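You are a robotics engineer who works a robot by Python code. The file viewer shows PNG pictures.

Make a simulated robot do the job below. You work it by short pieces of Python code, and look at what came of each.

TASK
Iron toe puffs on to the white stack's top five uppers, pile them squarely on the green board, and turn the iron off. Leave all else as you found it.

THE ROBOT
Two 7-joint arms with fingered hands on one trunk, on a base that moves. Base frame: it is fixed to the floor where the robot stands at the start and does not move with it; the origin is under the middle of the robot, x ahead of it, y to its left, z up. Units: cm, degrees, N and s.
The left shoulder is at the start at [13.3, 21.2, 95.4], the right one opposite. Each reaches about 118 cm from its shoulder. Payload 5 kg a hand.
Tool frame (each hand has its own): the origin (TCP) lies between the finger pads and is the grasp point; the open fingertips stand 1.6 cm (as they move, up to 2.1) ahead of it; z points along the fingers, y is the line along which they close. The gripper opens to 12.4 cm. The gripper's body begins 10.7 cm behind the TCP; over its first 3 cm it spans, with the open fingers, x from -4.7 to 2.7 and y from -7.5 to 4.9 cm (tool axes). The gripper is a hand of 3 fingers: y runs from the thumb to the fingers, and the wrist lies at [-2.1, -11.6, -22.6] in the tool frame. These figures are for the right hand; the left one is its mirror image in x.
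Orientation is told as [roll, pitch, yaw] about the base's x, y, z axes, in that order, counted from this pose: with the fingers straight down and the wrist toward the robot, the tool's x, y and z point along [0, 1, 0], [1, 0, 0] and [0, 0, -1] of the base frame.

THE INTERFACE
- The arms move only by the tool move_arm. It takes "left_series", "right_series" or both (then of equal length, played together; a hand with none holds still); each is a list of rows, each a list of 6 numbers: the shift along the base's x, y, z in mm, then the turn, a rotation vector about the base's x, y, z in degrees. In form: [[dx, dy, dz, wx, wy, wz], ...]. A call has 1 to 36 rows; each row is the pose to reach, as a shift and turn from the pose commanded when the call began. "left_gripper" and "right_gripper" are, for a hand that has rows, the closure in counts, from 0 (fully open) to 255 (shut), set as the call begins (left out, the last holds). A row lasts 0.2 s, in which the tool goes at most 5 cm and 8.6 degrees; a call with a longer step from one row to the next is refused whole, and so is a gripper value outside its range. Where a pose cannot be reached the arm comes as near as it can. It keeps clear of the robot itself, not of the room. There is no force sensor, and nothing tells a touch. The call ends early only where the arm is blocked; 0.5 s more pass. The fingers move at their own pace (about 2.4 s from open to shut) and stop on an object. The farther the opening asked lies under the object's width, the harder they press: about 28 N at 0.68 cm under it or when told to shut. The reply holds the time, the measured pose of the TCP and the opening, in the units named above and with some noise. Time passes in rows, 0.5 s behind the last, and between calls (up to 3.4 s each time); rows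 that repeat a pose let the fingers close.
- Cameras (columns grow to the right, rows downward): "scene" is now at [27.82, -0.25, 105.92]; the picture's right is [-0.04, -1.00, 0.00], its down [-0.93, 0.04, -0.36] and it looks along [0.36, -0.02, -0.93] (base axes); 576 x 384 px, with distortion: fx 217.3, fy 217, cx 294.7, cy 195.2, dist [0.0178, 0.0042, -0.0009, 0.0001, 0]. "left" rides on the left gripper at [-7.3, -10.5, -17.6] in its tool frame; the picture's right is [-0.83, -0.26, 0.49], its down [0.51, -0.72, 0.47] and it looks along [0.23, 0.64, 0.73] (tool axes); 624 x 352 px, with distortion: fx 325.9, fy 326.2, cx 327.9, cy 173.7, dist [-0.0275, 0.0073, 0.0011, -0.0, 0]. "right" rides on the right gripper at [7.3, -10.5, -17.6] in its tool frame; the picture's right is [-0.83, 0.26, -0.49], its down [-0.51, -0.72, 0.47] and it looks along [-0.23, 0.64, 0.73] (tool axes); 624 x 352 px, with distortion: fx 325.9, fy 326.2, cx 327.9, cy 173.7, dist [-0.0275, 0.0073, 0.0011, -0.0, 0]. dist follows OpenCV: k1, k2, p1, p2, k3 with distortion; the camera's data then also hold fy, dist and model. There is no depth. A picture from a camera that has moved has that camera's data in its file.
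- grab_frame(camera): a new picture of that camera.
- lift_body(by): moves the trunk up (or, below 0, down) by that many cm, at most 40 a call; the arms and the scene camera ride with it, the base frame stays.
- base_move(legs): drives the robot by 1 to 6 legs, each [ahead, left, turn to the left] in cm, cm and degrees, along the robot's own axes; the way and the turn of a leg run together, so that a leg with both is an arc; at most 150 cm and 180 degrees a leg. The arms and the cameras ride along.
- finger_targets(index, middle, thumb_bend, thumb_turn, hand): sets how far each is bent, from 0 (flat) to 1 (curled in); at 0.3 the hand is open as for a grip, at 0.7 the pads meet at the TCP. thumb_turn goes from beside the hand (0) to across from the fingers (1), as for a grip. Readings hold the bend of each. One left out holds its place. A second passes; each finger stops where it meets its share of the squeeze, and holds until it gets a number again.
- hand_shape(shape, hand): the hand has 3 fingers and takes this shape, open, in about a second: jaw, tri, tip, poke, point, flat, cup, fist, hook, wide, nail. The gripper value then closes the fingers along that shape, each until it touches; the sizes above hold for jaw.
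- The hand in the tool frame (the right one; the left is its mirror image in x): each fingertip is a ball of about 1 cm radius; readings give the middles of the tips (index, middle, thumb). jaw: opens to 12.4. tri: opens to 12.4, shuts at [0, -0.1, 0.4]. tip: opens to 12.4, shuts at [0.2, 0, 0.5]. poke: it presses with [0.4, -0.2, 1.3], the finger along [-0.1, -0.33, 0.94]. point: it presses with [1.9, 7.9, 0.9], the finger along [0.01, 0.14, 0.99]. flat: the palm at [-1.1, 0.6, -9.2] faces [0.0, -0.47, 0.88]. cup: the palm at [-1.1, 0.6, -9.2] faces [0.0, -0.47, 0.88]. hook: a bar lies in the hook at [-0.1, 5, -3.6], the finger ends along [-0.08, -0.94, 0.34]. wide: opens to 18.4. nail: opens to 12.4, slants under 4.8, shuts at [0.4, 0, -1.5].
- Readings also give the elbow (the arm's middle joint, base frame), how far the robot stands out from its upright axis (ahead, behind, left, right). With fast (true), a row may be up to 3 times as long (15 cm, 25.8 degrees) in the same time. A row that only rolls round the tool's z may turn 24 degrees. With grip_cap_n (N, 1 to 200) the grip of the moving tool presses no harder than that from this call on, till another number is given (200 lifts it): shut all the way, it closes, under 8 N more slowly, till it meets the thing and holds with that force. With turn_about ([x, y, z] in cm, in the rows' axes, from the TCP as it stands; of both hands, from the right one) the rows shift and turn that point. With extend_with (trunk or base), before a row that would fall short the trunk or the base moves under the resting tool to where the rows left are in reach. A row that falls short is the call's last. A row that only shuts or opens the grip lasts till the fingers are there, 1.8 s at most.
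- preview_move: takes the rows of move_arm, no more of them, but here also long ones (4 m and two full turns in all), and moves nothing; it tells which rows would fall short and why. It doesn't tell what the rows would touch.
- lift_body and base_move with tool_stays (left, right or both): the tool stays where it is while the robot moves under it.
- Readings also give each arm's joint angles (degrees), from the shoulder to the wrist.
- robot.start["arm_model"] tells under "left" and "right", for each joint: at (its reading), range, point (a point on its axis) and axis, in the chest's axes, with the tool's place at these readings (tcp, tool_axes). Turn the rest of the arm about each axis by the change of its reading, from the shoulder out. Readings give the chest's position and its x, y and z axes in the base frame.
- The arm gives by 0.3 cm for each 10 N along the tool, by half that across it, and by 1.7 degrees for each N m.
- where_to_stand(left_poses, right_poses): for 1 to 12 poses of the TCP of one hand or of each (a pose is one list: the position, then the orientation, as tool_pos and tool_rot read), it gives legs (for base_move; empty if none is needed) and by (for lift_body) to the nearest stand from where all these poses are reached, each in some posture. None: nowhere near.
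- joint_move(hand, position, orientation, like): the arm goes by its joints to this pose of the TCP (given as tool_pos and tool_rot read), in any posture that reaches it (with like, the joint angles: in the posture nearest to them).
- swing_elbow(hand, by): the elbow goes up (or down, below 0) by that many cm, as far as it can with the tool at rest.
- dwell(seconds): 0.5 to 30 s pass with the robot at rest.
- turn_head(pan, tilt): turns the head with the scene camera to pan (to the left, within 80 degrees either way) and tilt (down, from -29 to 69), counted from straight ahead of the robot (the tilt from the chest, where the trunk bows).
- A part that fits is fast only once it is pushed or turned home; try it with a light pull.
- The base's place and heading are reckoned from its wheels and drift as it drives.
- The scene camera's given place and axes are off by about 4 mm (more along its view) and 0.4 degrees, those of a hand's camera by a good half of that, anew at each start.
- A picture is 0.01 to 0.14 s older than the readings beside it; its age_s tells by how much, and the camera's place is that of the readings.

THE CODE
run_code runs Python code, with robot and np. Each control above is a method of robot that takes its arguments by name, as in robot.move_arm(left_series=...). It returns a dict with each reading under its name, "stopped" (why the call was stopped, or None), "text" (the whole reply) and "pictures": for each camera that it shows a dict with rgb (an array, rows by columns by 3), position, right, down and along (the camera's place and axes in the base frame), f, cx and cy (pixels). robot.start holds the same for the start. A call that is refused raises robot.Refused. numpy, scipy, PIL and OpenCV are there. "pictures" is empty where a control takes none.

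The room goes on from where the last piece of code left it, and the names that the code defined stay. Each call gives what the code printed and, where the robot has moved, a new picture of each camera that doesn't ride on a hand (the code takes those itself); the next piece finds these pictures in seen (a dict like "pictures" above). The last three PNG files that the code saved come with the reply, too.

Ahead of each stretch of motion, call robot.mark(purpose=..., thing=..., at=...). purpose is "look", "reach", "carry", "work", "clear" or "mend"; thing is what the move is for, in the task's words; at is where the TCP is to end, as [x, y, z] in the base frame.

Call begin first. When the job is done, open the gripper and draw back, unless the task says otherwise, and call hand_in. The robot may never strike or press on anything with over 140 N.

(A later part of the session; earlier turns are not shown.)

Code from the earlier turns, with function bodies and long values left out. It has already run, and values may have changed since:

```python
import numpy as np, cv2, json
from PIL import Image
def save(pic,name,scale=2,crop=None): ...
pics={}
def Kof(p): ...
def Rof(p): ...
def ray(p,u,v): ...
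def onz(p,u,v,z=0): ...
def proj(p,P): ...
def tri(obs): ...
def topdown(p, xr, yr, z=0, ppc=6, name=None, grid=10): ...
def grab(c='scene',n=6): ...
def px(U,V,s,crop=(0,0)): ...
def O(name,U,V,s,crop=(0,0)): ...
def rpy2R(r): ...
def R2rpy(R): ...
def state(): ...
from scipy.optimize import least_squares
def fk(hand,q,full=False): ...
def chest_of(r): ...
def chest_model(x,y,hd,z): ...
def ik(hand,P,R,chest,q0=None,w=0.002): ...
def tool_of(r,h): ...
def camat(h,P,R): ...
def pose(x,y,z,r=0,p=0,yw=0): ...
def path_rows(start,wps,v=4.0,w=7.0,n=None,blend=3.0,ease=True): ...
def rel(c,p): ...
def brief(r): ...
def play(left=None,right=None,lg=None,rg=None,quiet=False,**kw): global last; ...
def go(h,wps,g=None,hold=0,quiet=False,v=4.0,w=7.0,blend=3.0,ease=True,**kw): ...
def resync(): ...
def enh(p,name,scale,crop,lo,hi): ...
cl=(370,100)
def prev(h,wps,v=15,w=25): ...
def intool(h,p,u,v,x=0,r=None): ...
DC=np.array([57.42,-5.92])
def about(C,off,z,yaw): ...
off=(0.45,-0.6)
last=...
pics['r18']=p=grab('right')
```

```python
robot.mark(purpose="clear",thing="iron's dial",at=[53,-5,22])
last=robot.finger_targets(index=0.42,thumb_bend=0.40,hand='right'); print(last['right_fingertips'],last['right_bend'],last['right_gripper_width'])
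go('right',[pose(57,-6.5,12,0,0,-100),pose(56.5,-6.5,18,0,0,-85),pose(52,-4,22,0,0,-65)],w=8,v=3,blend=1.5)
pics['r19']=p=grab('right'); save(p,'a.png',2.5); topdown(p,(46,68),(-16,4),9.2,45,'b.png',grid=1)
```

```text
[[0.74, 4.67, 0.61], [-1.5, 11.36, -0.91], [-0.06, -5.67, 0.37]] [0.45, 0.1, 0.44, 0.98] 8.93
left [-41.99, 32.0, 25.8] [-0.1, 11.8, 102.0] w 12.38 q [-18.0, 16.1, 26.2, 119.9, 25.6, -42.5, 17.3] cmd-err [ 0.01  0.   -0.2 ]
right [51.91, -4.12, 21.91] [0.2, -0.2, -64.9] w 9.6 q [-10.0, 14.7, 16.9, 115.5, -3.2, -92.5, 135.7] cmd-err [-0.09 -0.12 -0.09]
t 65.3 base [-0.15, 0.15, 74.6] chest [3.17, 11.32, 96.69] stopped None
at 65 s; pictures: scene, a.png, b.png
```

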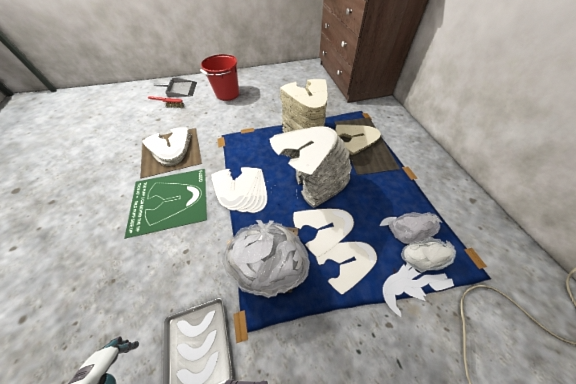

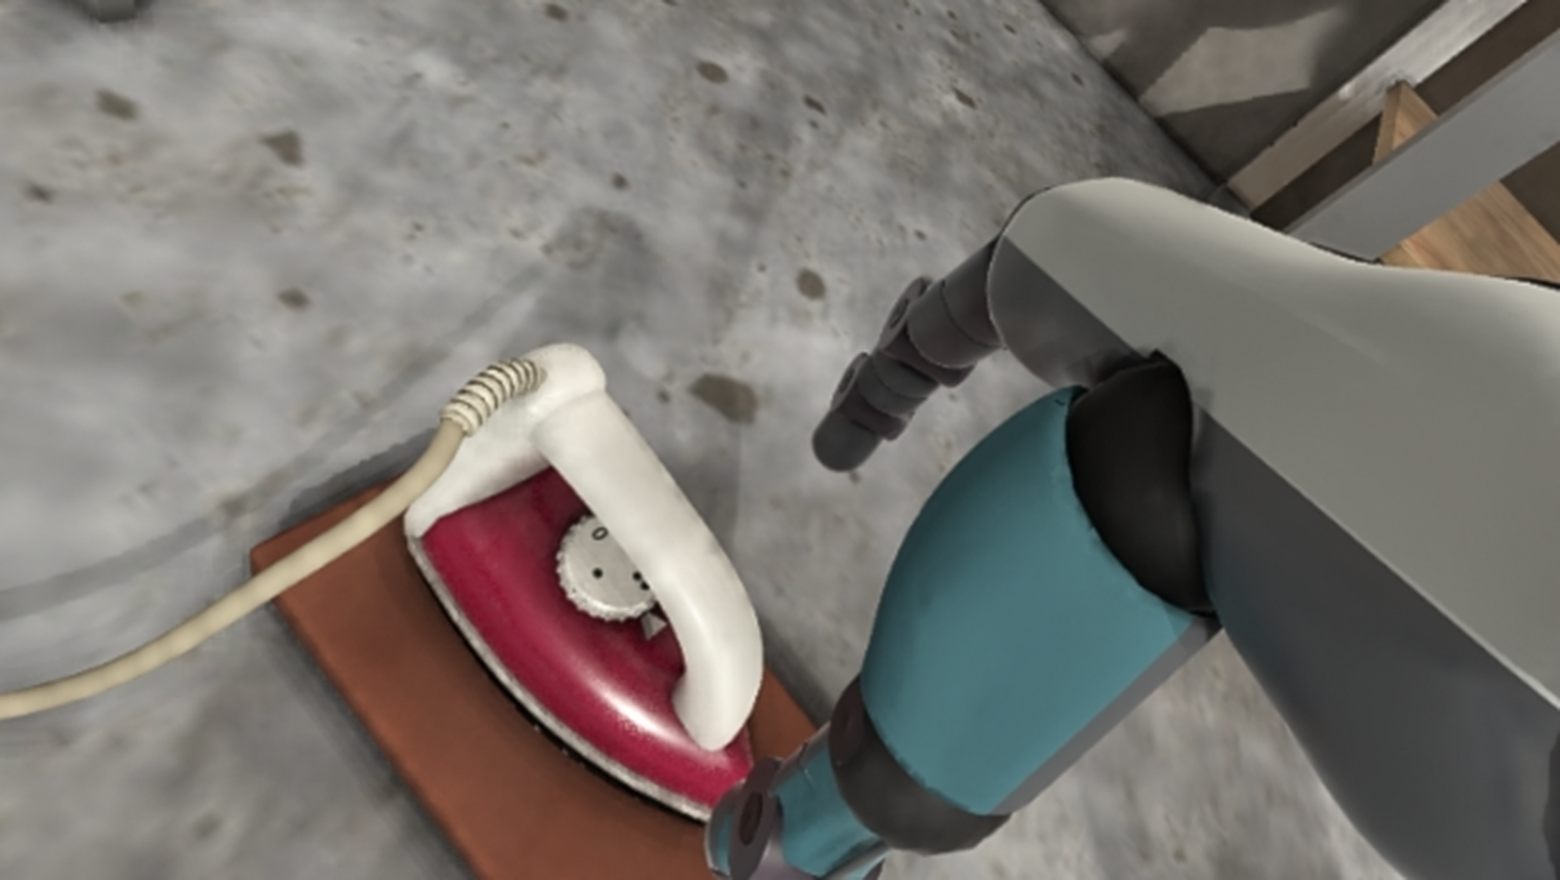

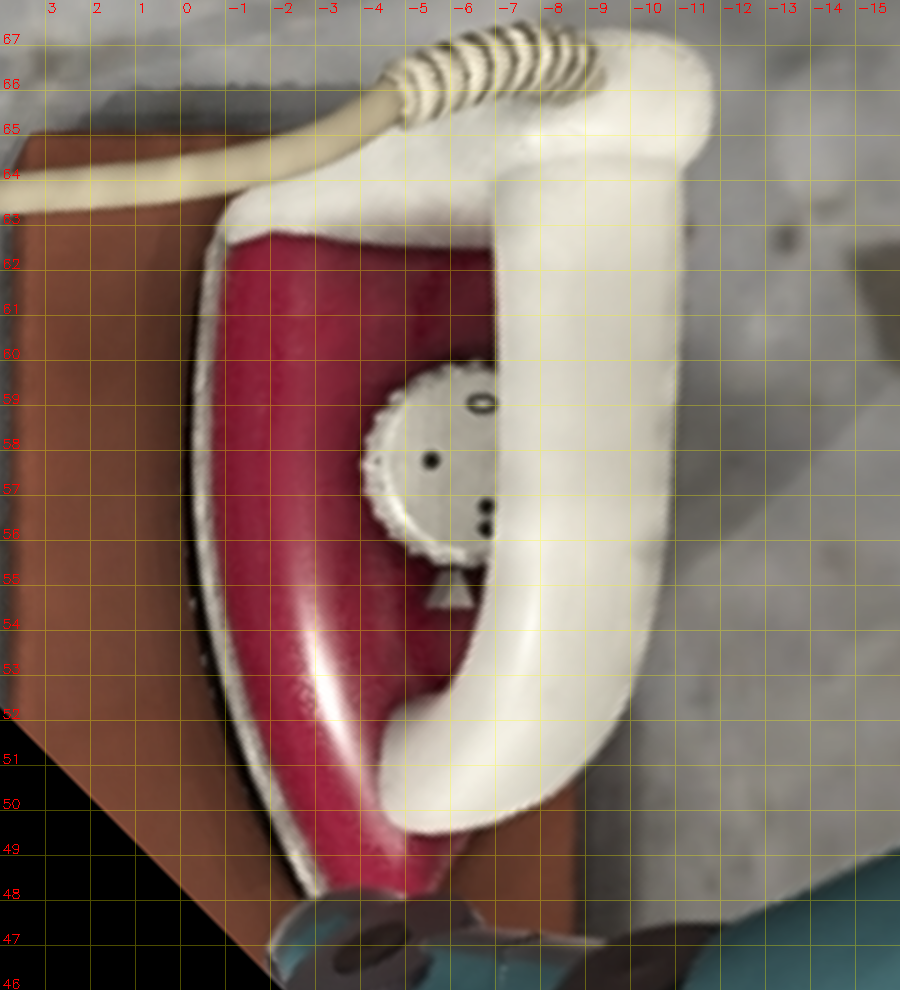

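```python
ch=chest_of(last); q=last['left_joint angles']
for ps in [[-38,38,22,0,0,150],[-35,40,18,0,0,210],[-33.4,42.3,12,0,0,250],[-33.4,42.3,8,0,0,277],[-33.4,42.3,2,0,0,277],[-32,34.3,2,0,0,280],[-31,26.4,2,0,0,284]]:
    R=rpy2R(ps[3:]); s=ik('left',ps[:3],R,ch,q); q=s[0]
    el=ch[1]@fk('left',q,True)[2][3]+ch[0]
    print(ps,np.round(q),round(s[1],1),'elbow',el)
print(prev('left',[pose(-38,38,22,0,0,150),pose(-35,40,18,0,0,210),pose(-33.4,42.3,8,0,0,277),pose(-33.4,42.3,2,0,0,277)],w=8))
print(prev('left',[pose(-38,38,22,0,0,40),pose(-35,40,18,0,0,-20),pose(-33.4,42.3,8,0,0,-83),pose(-33.4,42.3,2,0,0,-83)],w=8))
for st in [(7,27,90,82),(7,27,90,88),(10,27,85,85)]:
    c2=chest_model(*st); print(st); q2=q
    for ps in [[-33.4,42.3,2,0,0,277],[-31,26.4,2,0,0,284],[-25,60,45,0,0,170],[10,90,45,0,0,80],[38,113,37,0,0,31]]:
        s=ik('left',ps[:3],rpy2R(ps[3:]),c2,q2); q2=s[0]; print('  ',ps,np.round(q2),round(s[1],1),round(s[2],1))
```

```text
[-38, 38, 22, 0, 0, 150] [  8. -18.  36. 118. -19. -51.  46.] 0.0 elbow [-10.47  -8.25  55.89]
[-35, 40, 18, 0, 0, 210] [ 26. -20.  37. 106. -42. -86.  99.] 0.0 elbow [-5.7   4.83 50.66]
[-33.4, 42.3, 12, 0, 0, 250] [ 43. -18.  52.  89. -42. -98. 127.] 0.0 elbow [-4.23 17.6  49.05]
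[-33.4, 42.3, 8, 0, 0, 277] [  51.  -15.   64.   79.  -37. -100.  145.] 0.0 elbow [-5.7  24.18 49.05]
[-33.4, 42.3, 2, 0, 0, 277] [ 52. -11.  65.  67. -35. -93. 150.] 0.0 elbow [-8.55 25.8  48.68]
[-32, 34.3, 2, 0, 0, 280] [ 47. -17.  67.  75. -33. -92. 148.] 0.0 elbow [-5.3  20.25 48.81]
[-31, 26.4, 2, 0, 0, 284] [ 39. -20.  65.  80. -26. -92. 150.] 0.0 elbow [-4.38 13.56 49.25]
23 rows: every row is in reach
24 rows: every row is in reach
(7, 27, 90, 82)
   [-33.4, 42.3, 2, 0, 0, 277] [  28.  -20.   46.  108.  -21. -105.  137.] 0.0 0.0
   [-31, 26.4, 2, 0, 0, 284] [ 10. -20.  43. 110.  -4. -98. 145.] 0.0 0.0
   [-25, 60, 45, 0, 0, 170] [  39.  -18.   -1.  141.  -74. -112.   40.] 12.4 19.2
   [10, 90, 45, 0, 0, 80] [  55.  -18.  -23.  134.  -21. -104.   -3.] 0.0 0.0
   [38, 113, 37, 0, 0, 31] [ 90. -20. -26.  68.  18. -77. -25.] 0.0 0.0
(7, 27, 90, 88)
   [-33.4, 42.3, 2, 0, 0, 277] [ 29. -20.  49.  98. -24. -98. 137.] 0.0 0.0
   [-31, 26.4, 2, 0, 0, 284] [ 13. -20.  46. 100.  -8. -92. 144.] 0.0 0.0
   [-25, 60, 45, 0, 0, 170] [  25.   -7.   -5.  141.  -58. -112.   58.] 9.8 13.5
   [10, 90, 45, 0, 0, 80] [ 52.  -4. -27. 129. -12. -98.  11.] 0.0 0.0
   [38, 113, 37, 0, 0, 31] [ 86. -20. -26.  61.  18. -70. -28.] 0.0 0.0
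(10, 27, 85, 85)
   [-33.4, 42.3, 2, 0, 0, 277] [  33.  -20.   59.  101.  -23. -100.  131.] 0.0 0.0
   [-31, 26.4, 2, 0, 0, 284] [ 14. -20.  53. 103.  -4. -95. 141.] 0.0 0.0
   [-25, 60, 45, 0, 0, 170] [  35.  -11.   14.  141.  -56. -112.   44.] 12.4 17.1
   [10, 90, 45, 0, 0, 80] [  52.   -8.  -16.  136.  -13. -102.    2.] 0.0 0.0
   [38, 113, 37, 0, 0, 31] [ 83. -18. -16.  74.  14. -79. -31.] 0.0 0.0
at 65 s; pictures: scene
```

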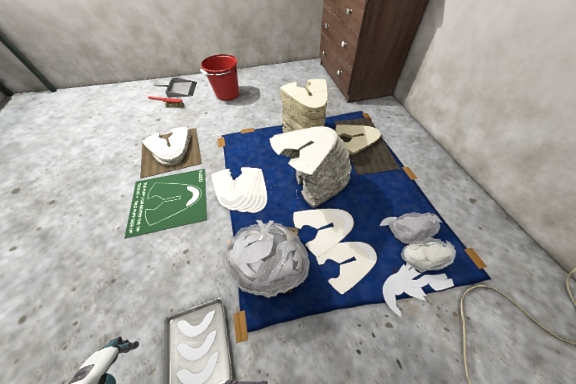

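```python
def ikpath(h,start,wps,chest,q0,show=3):
    rows=path_rows(start,wps,v=5,w=8,ease=False); q=np.array(q0,float); worst=0
    for i,p in enumerate(rows):
        s=ik(h,p[0],p[1],chest,q,w=0.01); dq=np.abs(s[0]-q).max(); q=s[0]; worst=max(worst,s[1])
        if i%show==0 or i==len(rows)-1:
            el=chest[1]@fk(h,q,True)[2][3]+chest[0]
            print(i,np.round(p[0]),np.round(R2rpy(p[1])),np.round(q),'err %.1f %.1f dq %.0f'%(s[1],s[2],dq),'el',np.round(el))
    return q
c2=chest_model(7,27,90,85)
q=ik('left',[-55,95,15],rpy2R([0,0,90]),c2)[0]
q=ikpath('left',pose(-55,95,15,0,0,90),[pose(-45,60,18,0,0,0),pose(-33.4,42.3,10,0,0,-83),pose(-33.4,42.3,2,0,0,-83)],c2,q)
print()
q=ikpath('left',pose(-33.4,42.3,2,0,0,-83),[pose(-36,50,20,0,0,-70),pose(-30,85,38,0,0,-10),pose(10,105,45,0,0,25),pose(38,113,37,0,0,31)],c2,q)
```

```text
0 [-54.  92.  15.] [ 0.  0. 82.] [ 38.  47.   4.  83.  63. -41. -24.] err 0.0 0.0 dq 10 el [-49.  39.  51.]
3 [-52.  83.  16.] [ 0.  0. 59.] [ 26.  50.   9.  88.  83. -46. -55.] err 0.0 0.0 dq 10 el [-51.  33.  54.]
6 [-49.  74.  17.] [ 0.  0. 36.] [ 16.  51.  14.  93.  94. -56. -80.] err 0.0 0.0 dq 7 el [-52.  29.  57.]
9 [-46.  65.  18.] [ 0.  0. 13.] [  7.  52.  17.  99.  97. -65. -99.] err 0.0 0.0 dq 6 el [-53.  25.  60.]
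12 [-44.  58.  17.] [  0.   0. -11.] [   1.   55.   14.  103.   94.  -71. -114.] err 0.0 0.0 dq 5 el [-54.  25.  63.]
15 [-40.  53.  15.] [  0.   0. -34.] [   2.   58.    5.  107.   85.  -73. -126.] err 0.0 0.0 dq 4 el [-55.  26.  64.]
18 [-37.  48.  12.] [  0.   0. -57.] [   5.   60.   -7.  111.   73.  -76. -134.] err 0.0 0.0 dq 5 el [-55.  28.  64.]
21 [-34.  43.  10.] [  0.   0. -80.] [   9.   58.  -20.  115.   56.  -80. -141.] err 0.0 0.0 dq 6 el [-54.  28.  61.]
23 [-33.  42.   2.] [  0.   0. -83.] [  16.   51.  -27.  103.   50.  -79. -148.] err 0.0 0.0 dq 7 el [-50.  28.  56.]

0 [-34.  44.   6.] [  0.   0. -80.] [  14.   55.  -23.  109.   55.  -81. -144.] err 0.0 0.0 dq 5 el [-52.  28.  58.]
3 [-36.  50.  19.] [  0.   0. -70.] [   5.   65.   -6.  121.   71.  -83. -134.] err 0.0 0.0 dq 6 el [-57.  31.  67.]
6 [-34.  62.  26.] [  0.   0. -49.] [  18.   64.   -1.  120.   86.  -89. -116.] err 0.0 0.0 dq 7 el [-57.  34.  64.]
9 [-32.  75.  33.] [  0.   0. -27.] [ 37.  60.  -3. 115.  93. -91. -95.] err 0.0 0.0 dq 7 el [-55.  40.  59.]
12 [-27.  86.  38.] [ 0.  0. -8.] [ 55.  54.  -8. 112.  91. -90. -72.] err 0.0 0.0 dq 8 el [-52.  48.  55.]
15 [-14.  93.  41.] [0. 0. 4.] [ 67.  42. -18. 113.  78. -88. -51.] err 0.0 0.0 dq 7 el [-45.  57.  50.]
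18 [-2. 99. 43.] [ 0.  0. 15.] [ 77.  29. -27. 110.  64. -88. -33.] err 0.0 0.0 dq 6 el [-36.  65.  47.]
21 [ 11. 105.  45.] [ 0.  0. 25.] [ 85.  16. -34. 102.  49. -86. -19.] err 0.0 0.0 dq 4 el [-25.  72.  47.]
24 [ 25. 109.  41.] [ 0.  0. 28.] [ 89.   3. -40.  87.  39. -79. -16.] err 0.0 0.0 dq 6 el [-15.  75.  48.]
27 [ 38. 113.  37.] [ 0.  0. 31.] [ 95. -10. -44.  65.  33. -68. -14.] err 0.0 0.0 dq 9 el [-3. 77. 52.]
at 65 s; pictures: none, as the robot has not moved
```

```python
robot.mark(purpose="reach",thing="toe puff",at=[-33.4,42.3,8])
last=robot.hand_shape(shape='nail',hand='left'); print(last['left_fingertips'],last['left_bend'],last['left_gripper_width'])
wps=[pose(-42,48,13,0,0,-5)]
print(prev('left',wps,w=8))
go('left',wps,g=150); print(last['left_fingertips'],last['left_bend'],last['left_gripper_width'])
pics['l20']=p=grab('left',10); save(p,'a.png',2.5); topdown(p,(-45,-20),(20,55),0.5,36,'b.png',grid=2)
```

```text
[[-0.08, 7.12, 0.31], [1.32, -0.47, -5.11], [-0.01, -7.2, 0.15]] [0.31, 0.9, 0.3, 0.97] 11.65
14 rows: every row is in reach
left [-41.97, 48.0, 12.96] [0.0, 0.0, -5.2] w 5.12 q [60.2, 70.1, -86.1, 74.7, -21.2, 34.2, 37.5] cmd-err [ 0.03  0.   -0.04]
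right [51.95, -4.12, 21.91] [0.0, -0.3, -65.0] w 9.6 q [-10.0, 14.7, 16.9, 115.4, -3.1, -92.5, 135.7] cmd-err [-0.05 -0.12 -0.09]
t 70.6 base [-0.15, 0.15, 74.6] chest [3.16, 11.32, 96.73] stopped None
[[-0.28, 3.47, -1.17], [1.29, -0.36, -5.63], [-0.23, -3.62, -1.31]] [0.61, 0.93, 0.43, 1.0] 5.12
at 71 s; pictures: scene, a.png, b.png
```

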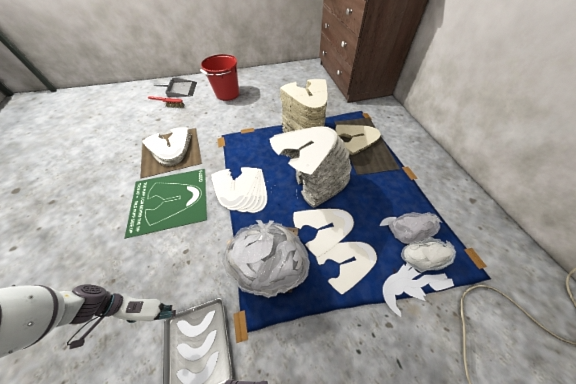

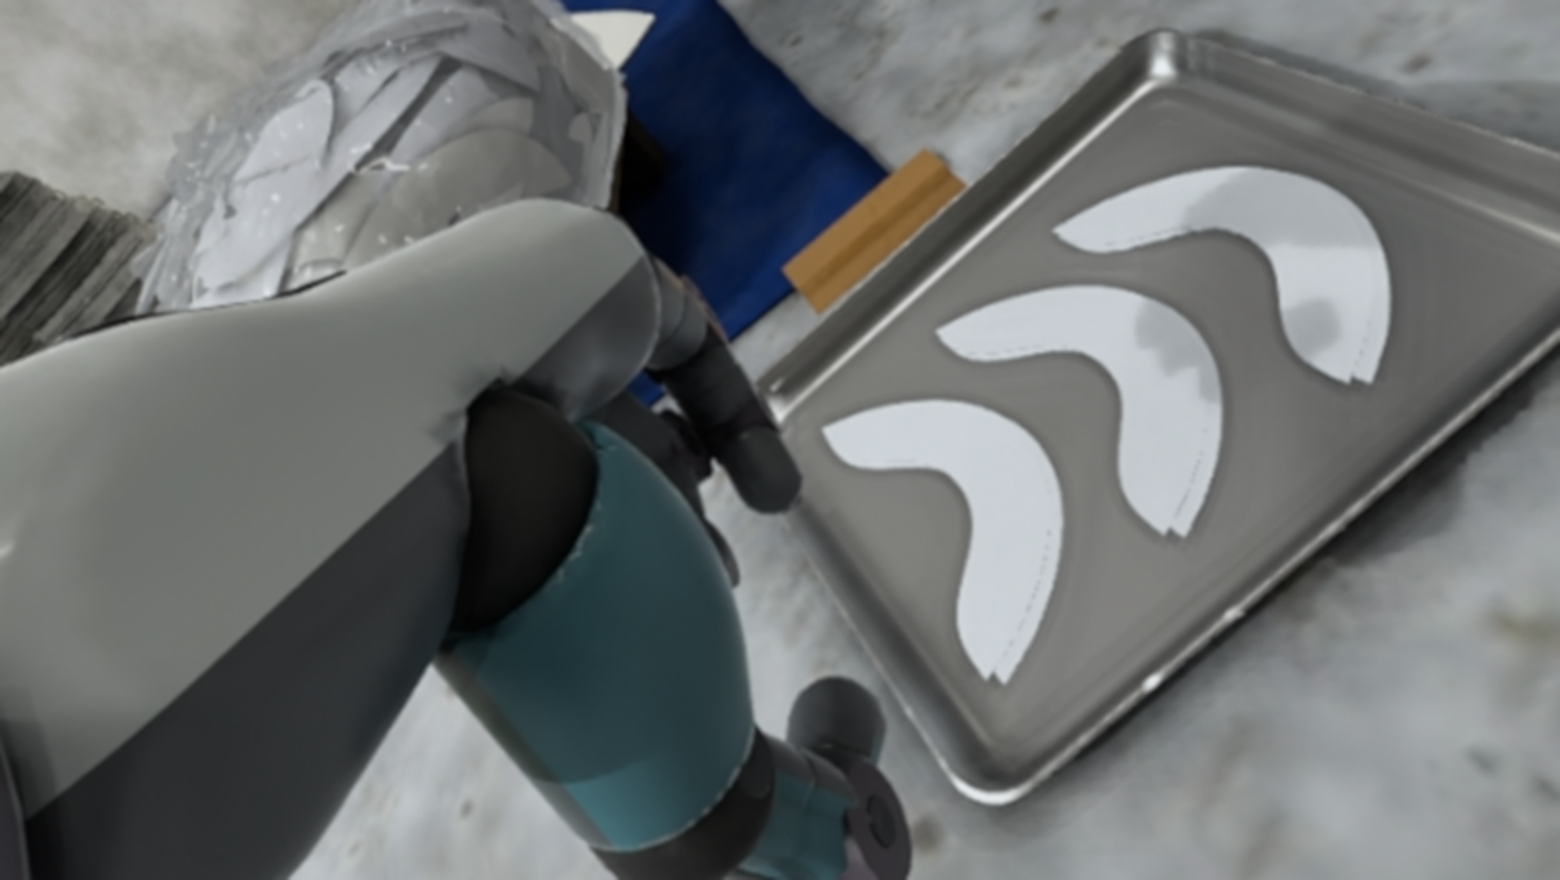

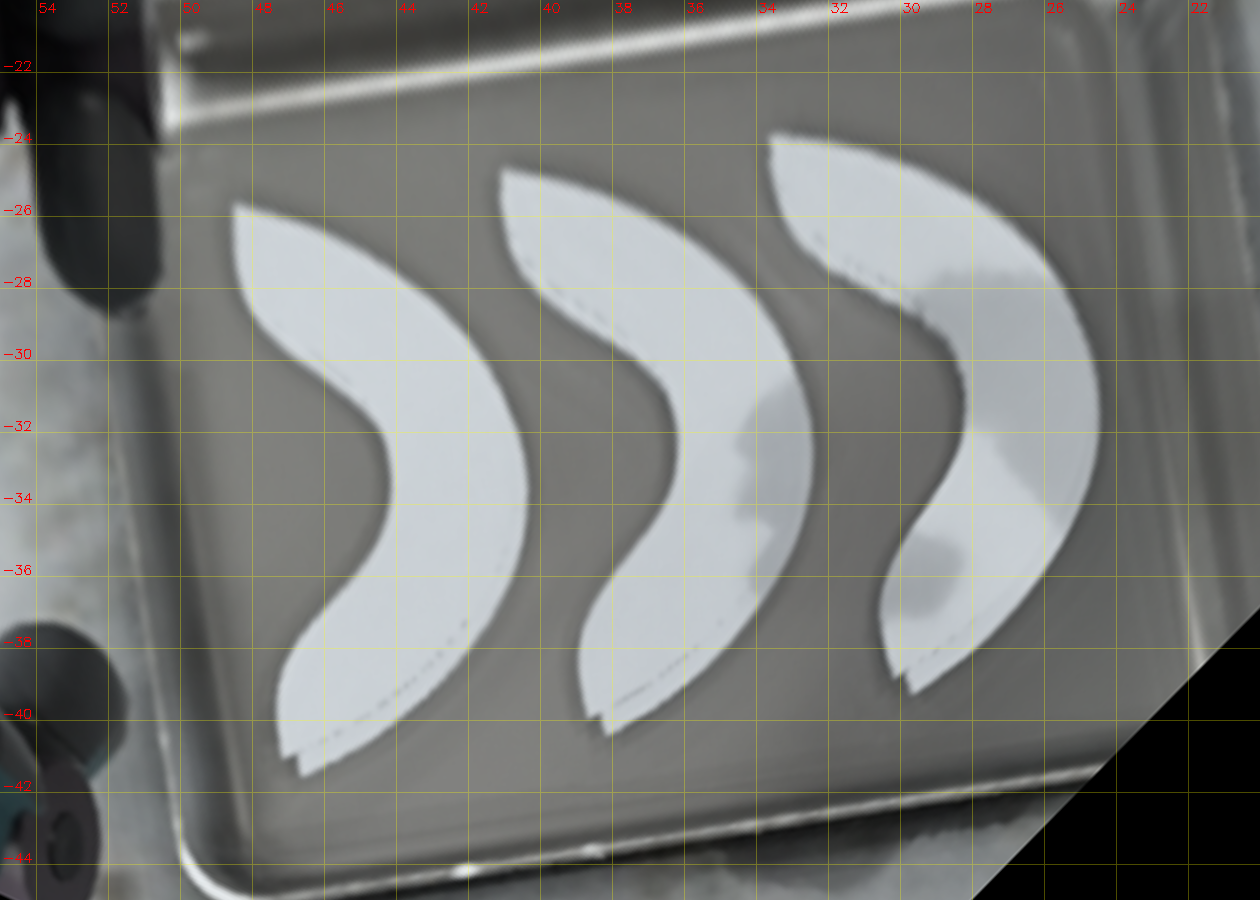

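```python
p=pics['l20']
enh(p,'a.png',9,(320,140,440,285),100,230)
for a,b in [((722,103),(822,431)),((905,375),(936,333)),((1120,697),(1052,231)),((93,409),(1004,685)),((230,716),(1186,538)),((399,1092),(1371,384)),((101,386),(987,682)),((241,698),(1165,535)),((409,1065),(1350,384))]:
    print(tri([O('l9',*a,6,cl),O('l20',*b,2.5)]))
print('tape',tri([O('l9',1404,283,2.5),O('l20',819,313,2.5)]))
save(p,'b.png',12,(270,150,370,330-20))
```

```text
(array([-25.53,  48.67,   0.2 ]), [array([0. , 0.5]), array([-0.5,  0. ])])
(array([-24.59,  41.16,   0.22]), [array([-0. ,  0.5]), array([-0.5,  0. ])])
(array([-23.65,  33.64,   0.34]), [array([-0. ,  0.1]), array([-0.1,  0. ])])
(array([-41.46,  46.76,   0.24]), [array([0. , 0.5]), array([-0.8, -0. ])])
(array([-40.38,  38.22,   0.39]), [array([-0.2,  0.9]), array([-1.5, -0. ])])
(array([-39.19,  29.61,   0.26]), [array([-0.1,  0.3]), array([-0.5,  0. ])])
(array([-41.07,  47.24,   0.36]), [array([0. , 0.4]), array([-0.6, -0. ])])
(array([-39.95,  38.65,   0.44]), [array([0. , 0.1]), array([-0.1, -0. ])])
(array([-38.8 ,  30.1 ,   0.33]), [array([-0. ,  0.1]), array([-0.2,  0. ])])
tape (array([-17.76,  45.8 ,  -0.06]), [array([0. , 0.4]), array([-0.4,  0. ])])
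at 71 s; pictures: a.png, b.png
```

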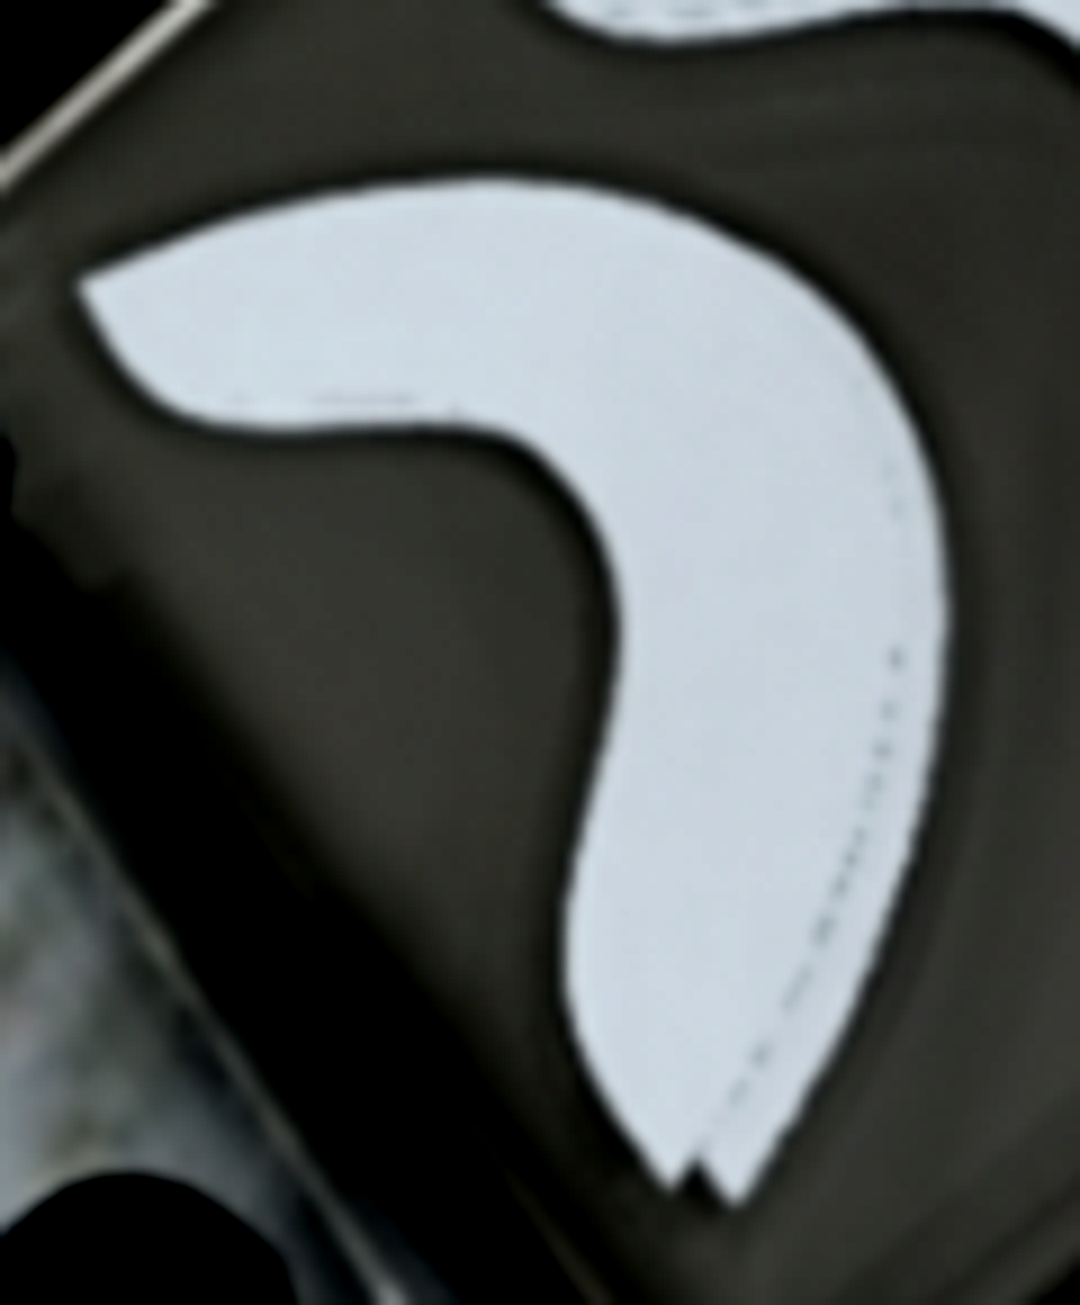

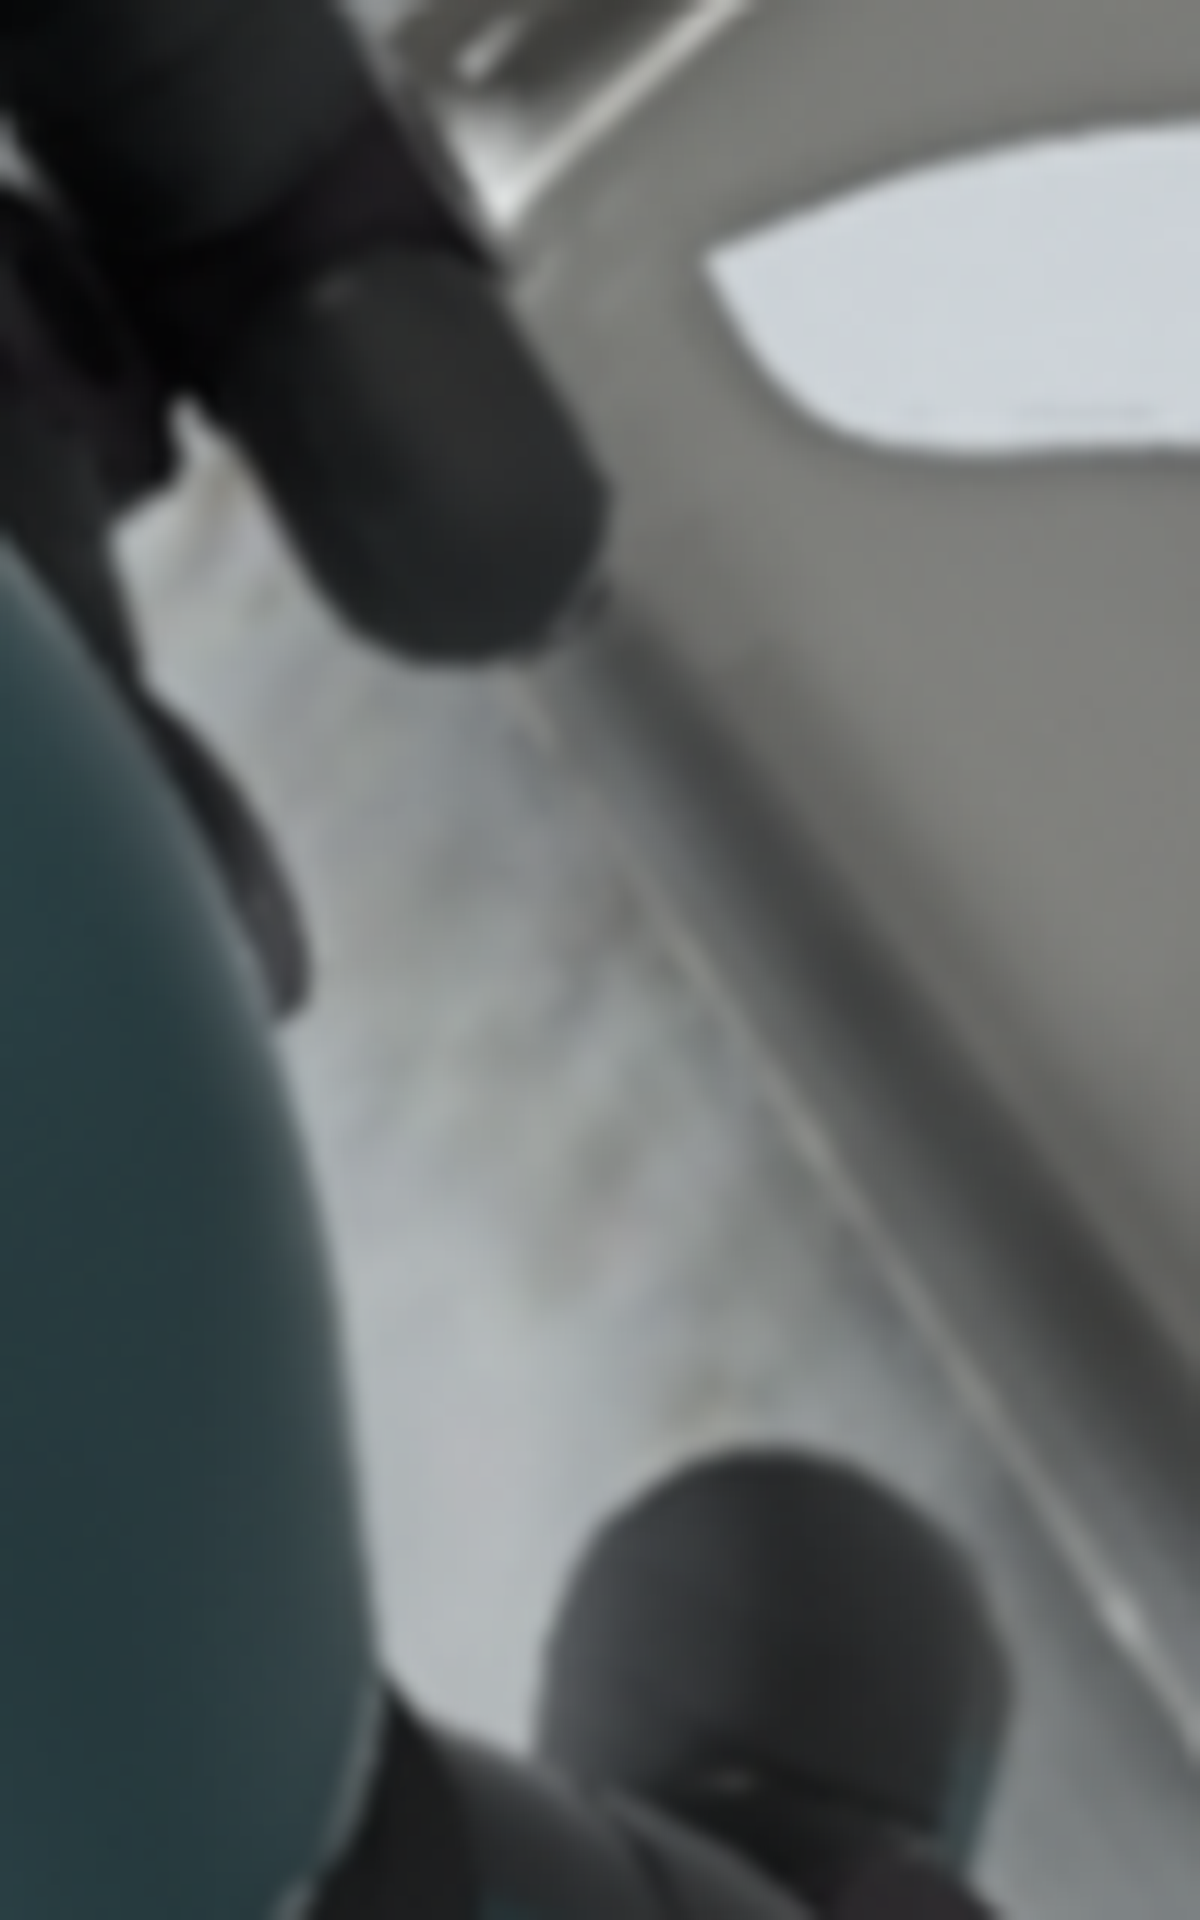

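```python
p=pics['l20']; cc=(270,150)
for x in [-0.7,-0.9,-1.1]:
    print(x,'index nail',intool('left',p,*px(608,492,12,cc),x),'thumb nail',intool('left',p,*px(1013,1690,12,cc),x))
P,R=tool_of(last,'left')
im=np.array(Image.fromarray(p['rgb']).crop((280,160,370,320)).resize((900,1600),Image.BICUBIC)).astype(float); im=(np.clip(im/130,0,1)**0.8*255).astype(np.uint8).copy()
for i in (0,2):
    X=P+R@np.array(last['left_fingertips'][i]); uv=proj(p,X)[0]; d=(X-p['position'])@p['along']
    c=((uv-[280,160]+0.5)*10).astype(int); cv2.circle(im,tuple(map(int,c)),int(326/d*10),(255,0,0),1); cv2.circle(im,tuple(map(int,c)),3,(255,0,0),-1)
Image.fromarray(im).save('a.png')
enh(pics['s9'],'b.png',3,(0,0,10,10),0,255)
pics['s20']=grab('scene'); save(pics['s20'],'b.png',12,(110,285,190,335))
```

```text
-0.7 index nail [-0.7   4.15  0.32] thumb nail [-0.7  -3.51  0.56]
-0.9 index nail [-0.9   3.71 -0.22] thumb nail [-0.9  -3.72  0.01]
-1.1 index nail [-1.1   3.27 -0.75] thumb nail [-1.1  -3.93 -0.53]
at 71 s; pictures: a.png, b.png
```

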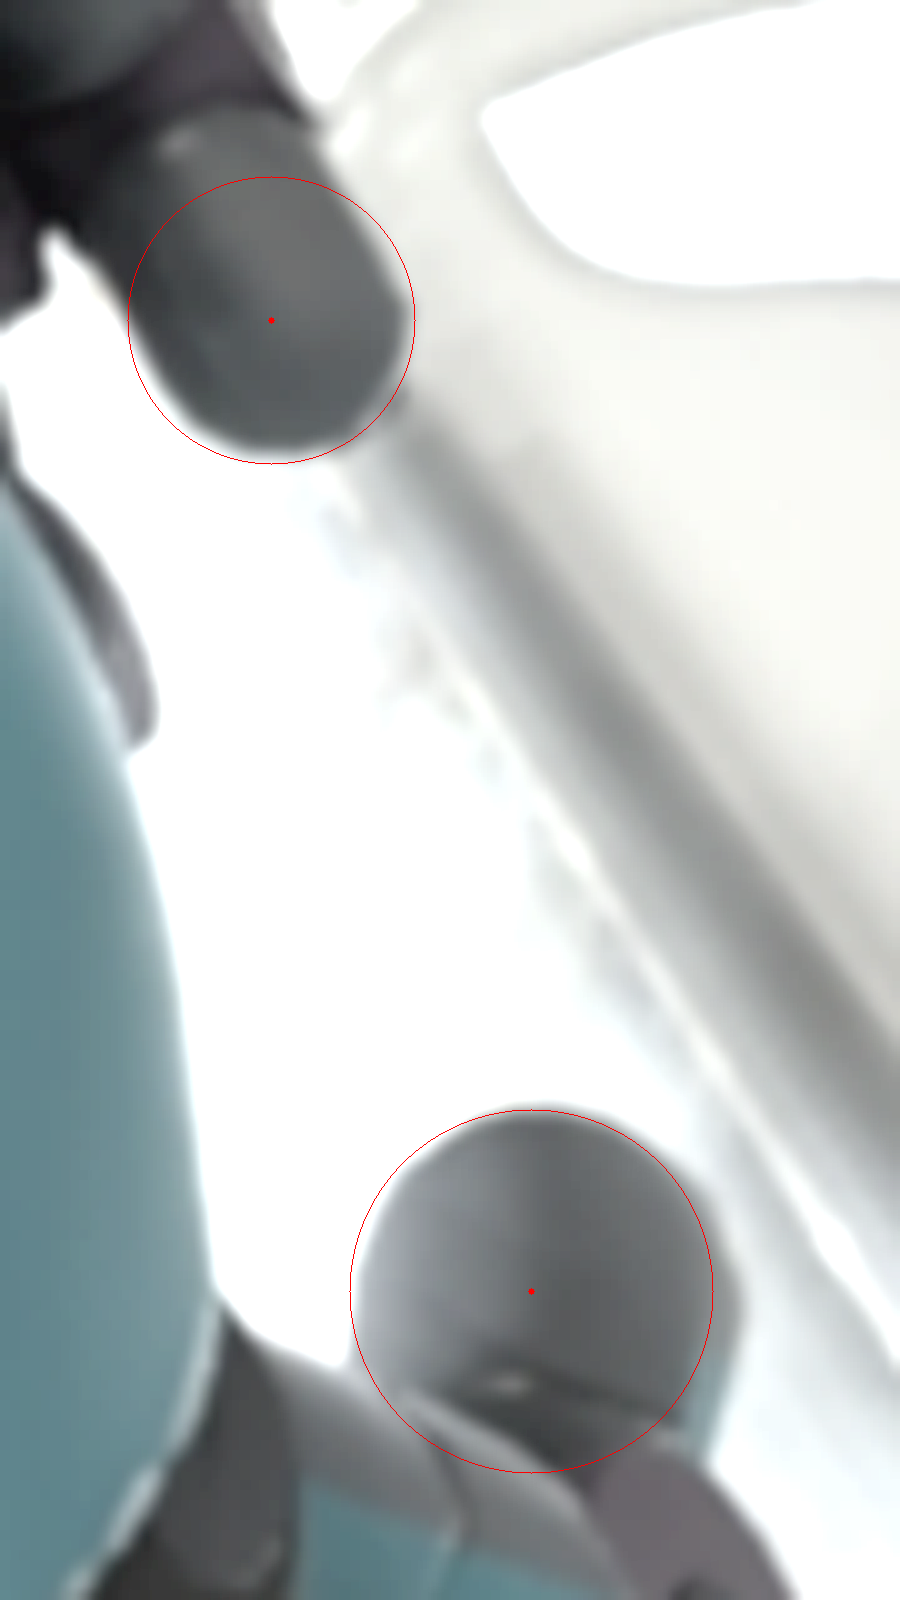

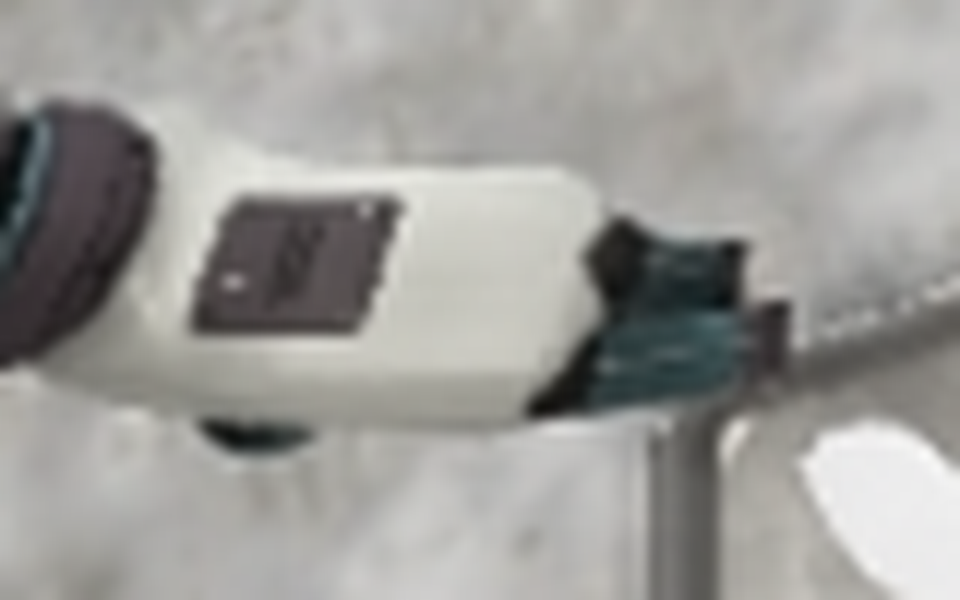

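```python
from scipy.interpolate import CubicSpline
from scipy.spatial import cKDTree
from scipy import ndimage as ndi
def contour_world(p,xr,yr,z,thr=None,ppc=30,minarea=20,gray=None):
    im=topdown(p,xr,yr,z,ppc,None,grid=0).astype(float); g=im[...,2] if gray is None else gray(im)
    m=(g>thr).astype(np.uint8); cs,_=cv2.findContours(m,cv2.RETR_EXTERNAL,cv2.CHAIN_APPROX_NONE)
    return [np.c_[xr[1]-c[:,0,1]/ppc,yr[1]-c[:,0,0]/ppc] for c in cs if cv2.contourArea(c)>minarea*ppc*ppc]
cs=contour_world(pics['l20'],(-43,-22),(23,50),0.33,158)
cs=sorted(cs,key=lambda c:-c[:,1].mean()); print([ (len(c),c.mean(0)) for c in cs])
# template: u along toe direction (apex=0), v across
def puff_outline(par,n=60):
    W,D=par[0],par[1]; vv=np.linspace(0,1,n)
    so=CubicSpline(np.array([0,.3,.55,.75,.9,1]),np.r_[0,par[2:6],D],bc_type=((1,0),'not-a-knot'))
    si=CubicSpline(np.array([0,.17,.34,.5,.65,.8,1]),np.r_[par[6:12],D],bc_type=((1,0),'not-a-knot'))
    h=np.r_[np.c_[-so(vv),vv*W],np.c_[-si(vv[::-1]),vv[::-1]*W]]
    return np.r_[h,h[::-1]*[1,-1]]
def place(T,x,y,a):
    c,s=np.cos(np.radians(a)),np.sin(np.radians(a)); return T@np.array([[c,s],[-s,c]])+[x,y]
def sdist(poly,pts):
    from matplotlib.path import Path
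    a=poly; b=np.roll(poly,-1,0); ab=b-a; L=(ab**2).sum(1)+1e-12
    t=np.clip(((pts[:,None]-a)*ab).sum(2)/L,0,1); d=np.linalg.norm(pts[:,None]-a-t[...,None]*ab,axis=2).min(1)
    return np.where(Path(poly).contains_points(pts),-d,d)
try:
    import matplotlib
except ImportError:
    def sdist(poly,pts):
        P=poly.astype(np.float32).reshape(-1,1,2)*100
        return np.array([-cv2.pointPolygonTest(P,(float(x*100),float(y*100)),True)/100 for x,y in pts])
par0=np.array([7.8,7.3,0.45,1.7,3.4,5.4,3.6,3.85,4.7,6.0,7.0,7.4])
x0=np.r_[par0,[-32.7,40.4,-83,-32.3,40.65,-84.5],[-31.5,32.4,-79,-31.1,32.65,-80.5],[-29.7,24.6,-75,-29.3,24.85,-76.5]]
def res(x):
    T=puff_outline(x[:12],30); out=[]
    for i,c in enumerate(cs[:3]):
        q=x[12+6*i:18+6*i]; pts=c[::8]
        out.append(np.minimum(sdist(place(T,*q[:3]),pts),sdist(place(T,*q[3:]),pts)))
    return np.concatenate(out)
s=least_squares(res,x0,loss='soft_l1',f_scale=0.05,max_nfev=40,diff_step=1e-3); print(s.x,np.std(s.fun))
PUFF=puff_outline(s.x[:12]); pairs=s.x[12:].reshape(3,2,3); print(pairs)
def draw(im,xr,yr,ppc,poly,col,closed=True):
    cv2.polylines(im,[np.round(np.c_[(yr[1]-poly[:,1])*ppc,(xr[1]-poly[:,0])*ppc]*8).astype(np.int32)],closed,col,1,cv2.LINE_AA,3)
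xr,yr=(-43,-22),(23,51); im=topdown(pics['l20'],xr,yr,0.33,50,None,grid=2)
for a in pairs: draw(im,xr,yr,50,place(PUFF,*a[0]),(0,0,255)); draw(im,xr,yr,50,place(PUFF,*a[1]),(255,0,0))
Image.fromarray(im).save('a.png')
```

```text
[(1107, array([-33.24,  44.61])), (1114, array([-31.93,  36.66])), (1137, array([-30.59,  28.68]))]
[  7.77   7.17   0.43   1.65   3.32   5.22   3.47   3.67   4.55   5.9    6.85   7.23 -32.95  40.47 -82.99 -32.6   40.7  -84.83 -31.38  32.59 -79.04
 -31.07  32.75 -80.86 -29.81  24.67 -74.99 -29.53  24.8  -76.82] 0.02942816234298375
[[[-32.95  40.47 -82.99]
  [-32.6   40.7  -84.83]]

 [[-31.38  32.59 -79.04]
  [-31.07  32.75 -80.86]]

 [[-29.81  24.67 -74.99]
  [-29.53  24.8  -76.82]]]
at 71 s; pictures: a.png
```

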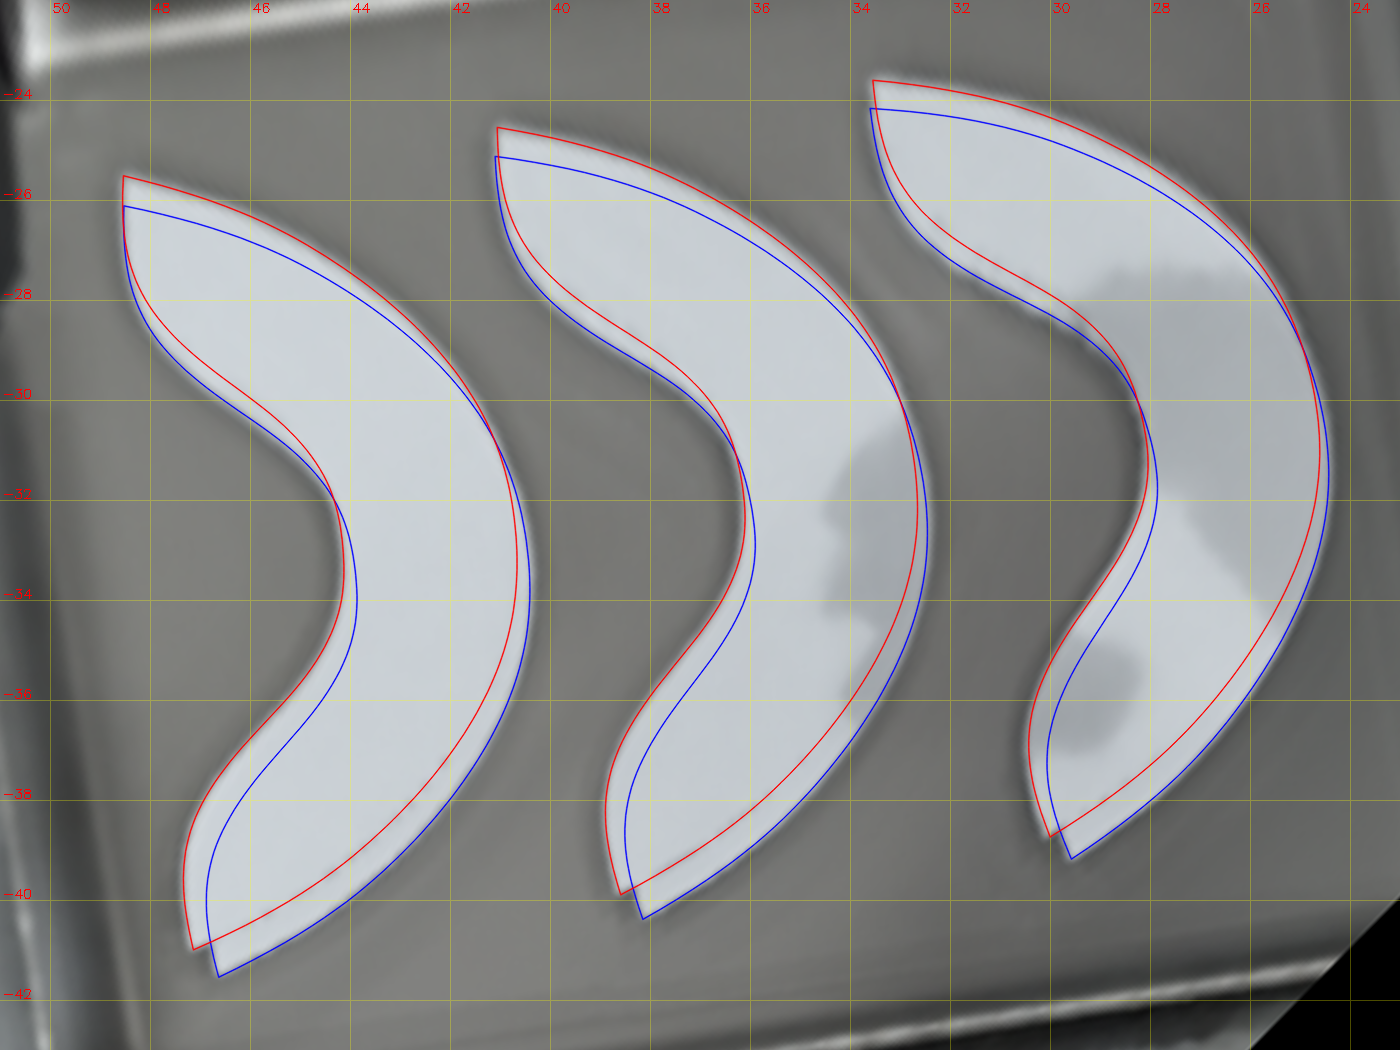

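```python
def pinch_line(pp,vo,side=-1):
    """outer point at template v=side*vo, inner point along the normal; returns outer, inner (world), azimuth"""
    n=60; outer=PUFF[:n]*[1,1]; inner=PUFF[n:2*n]
    i=np.argmin(abs(outer[:,1]-vo)); o=outer[i]; t=outer[min(i+1,n-1)]-outer[max(i-1,0)] if i>0 else np.array([0,1.]); t=t/np.linalg.norm(t); nn=np.array([t[1],-t[0]])
    j=np.argmin(abs((inner-o)@t)); w=(o-inner[j])@nn; a=o-nn*w
    pts=np.array([o,a])*[1,side]; W=place(pts,*pp); d=W[0]-W[1]
    return W[0],W[1],np.degrees(np.arctan2(d[1],d[0])),w
for vo in (2.5,3,3.6,4.2): 
    o,a,az,w=pinch_line(pairs[0][1],vo); print(vo,o,a,az,w,'ledge',-sdist(place(PUFF,*pairs[0][0]),o[None]),'overhang',sdist(place(PUFF,*pairs[0][0]),a[None]))
o,a,az,w=pinch_line(pairs[0][1],3.6); d=(o-a)/np.linalg.norm(o-a); mid=((o+d*0.25)+(a-d*0.5))/2
wps=[pose(-38,45,9,0,0,-70),pose(mid[0],mid[1],2.5,0,0,az)]
print(prev('left',wps,w=8))
go('left',wps,g=207); print(last['left_fingertips'],last['left_bend'],last['left_gripper_width'])
pics['l21']=p=grab('left',10); save(p,'a.png',2.5); save(p,'b.png',8,(270,170,430,330))
```

```text
2.5 [-35.14  40.97] [-34.05  44.18] -108.79843825937711 3.3898763045478897 ledge [0.4] overhang [0.31]
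3 [-35.69  41.19] [-34.3   44.26] -114.26283663154473 3.370717258083662 ledge [0.44] overhang [0.38]
3.6 [-36.24  41.47] [-34.62  44.36] -119.3306736314865 3.31564679934447 ledge [0.48] overhang [0.42]
4.2 [-36.94  41.92] [-35.06  44.59] -125.05955903476196 3.2706646075209234 ledge [0.52] overhang [0.49]
15 rows: every row is in reach
left [-35.26, 42.99, 2.44] [0.0, 0.0, -119.5] w 2.32 q [81.5, 45.7, -118.1, 71.7, -97.7, 54.2, 22.4] cmd-err [ 0.11 -0.04 -0.06]
right [51.94, -4.12, 21.91] [0.0, -0.3, -65.0] w 9.6 q [-10.1, 14.7, 17.0, 115.6, -3.0, -92.6, 135.7] cmd-err [-0.06 -0.12 -0.09]
t 74.7 base [-0.15, 0.15, 74.6] chest [3.16, 11.44, 96.62] stopped None
[[-0.5, 2.22, -1.43], [1.31, -0.37, -5.71], [-0.32, -2.21, -1.64]] [0.72, 0.93, 0.5, 1.0] 2.32
at 75 s; pictures: scene, a.png, b.png
```

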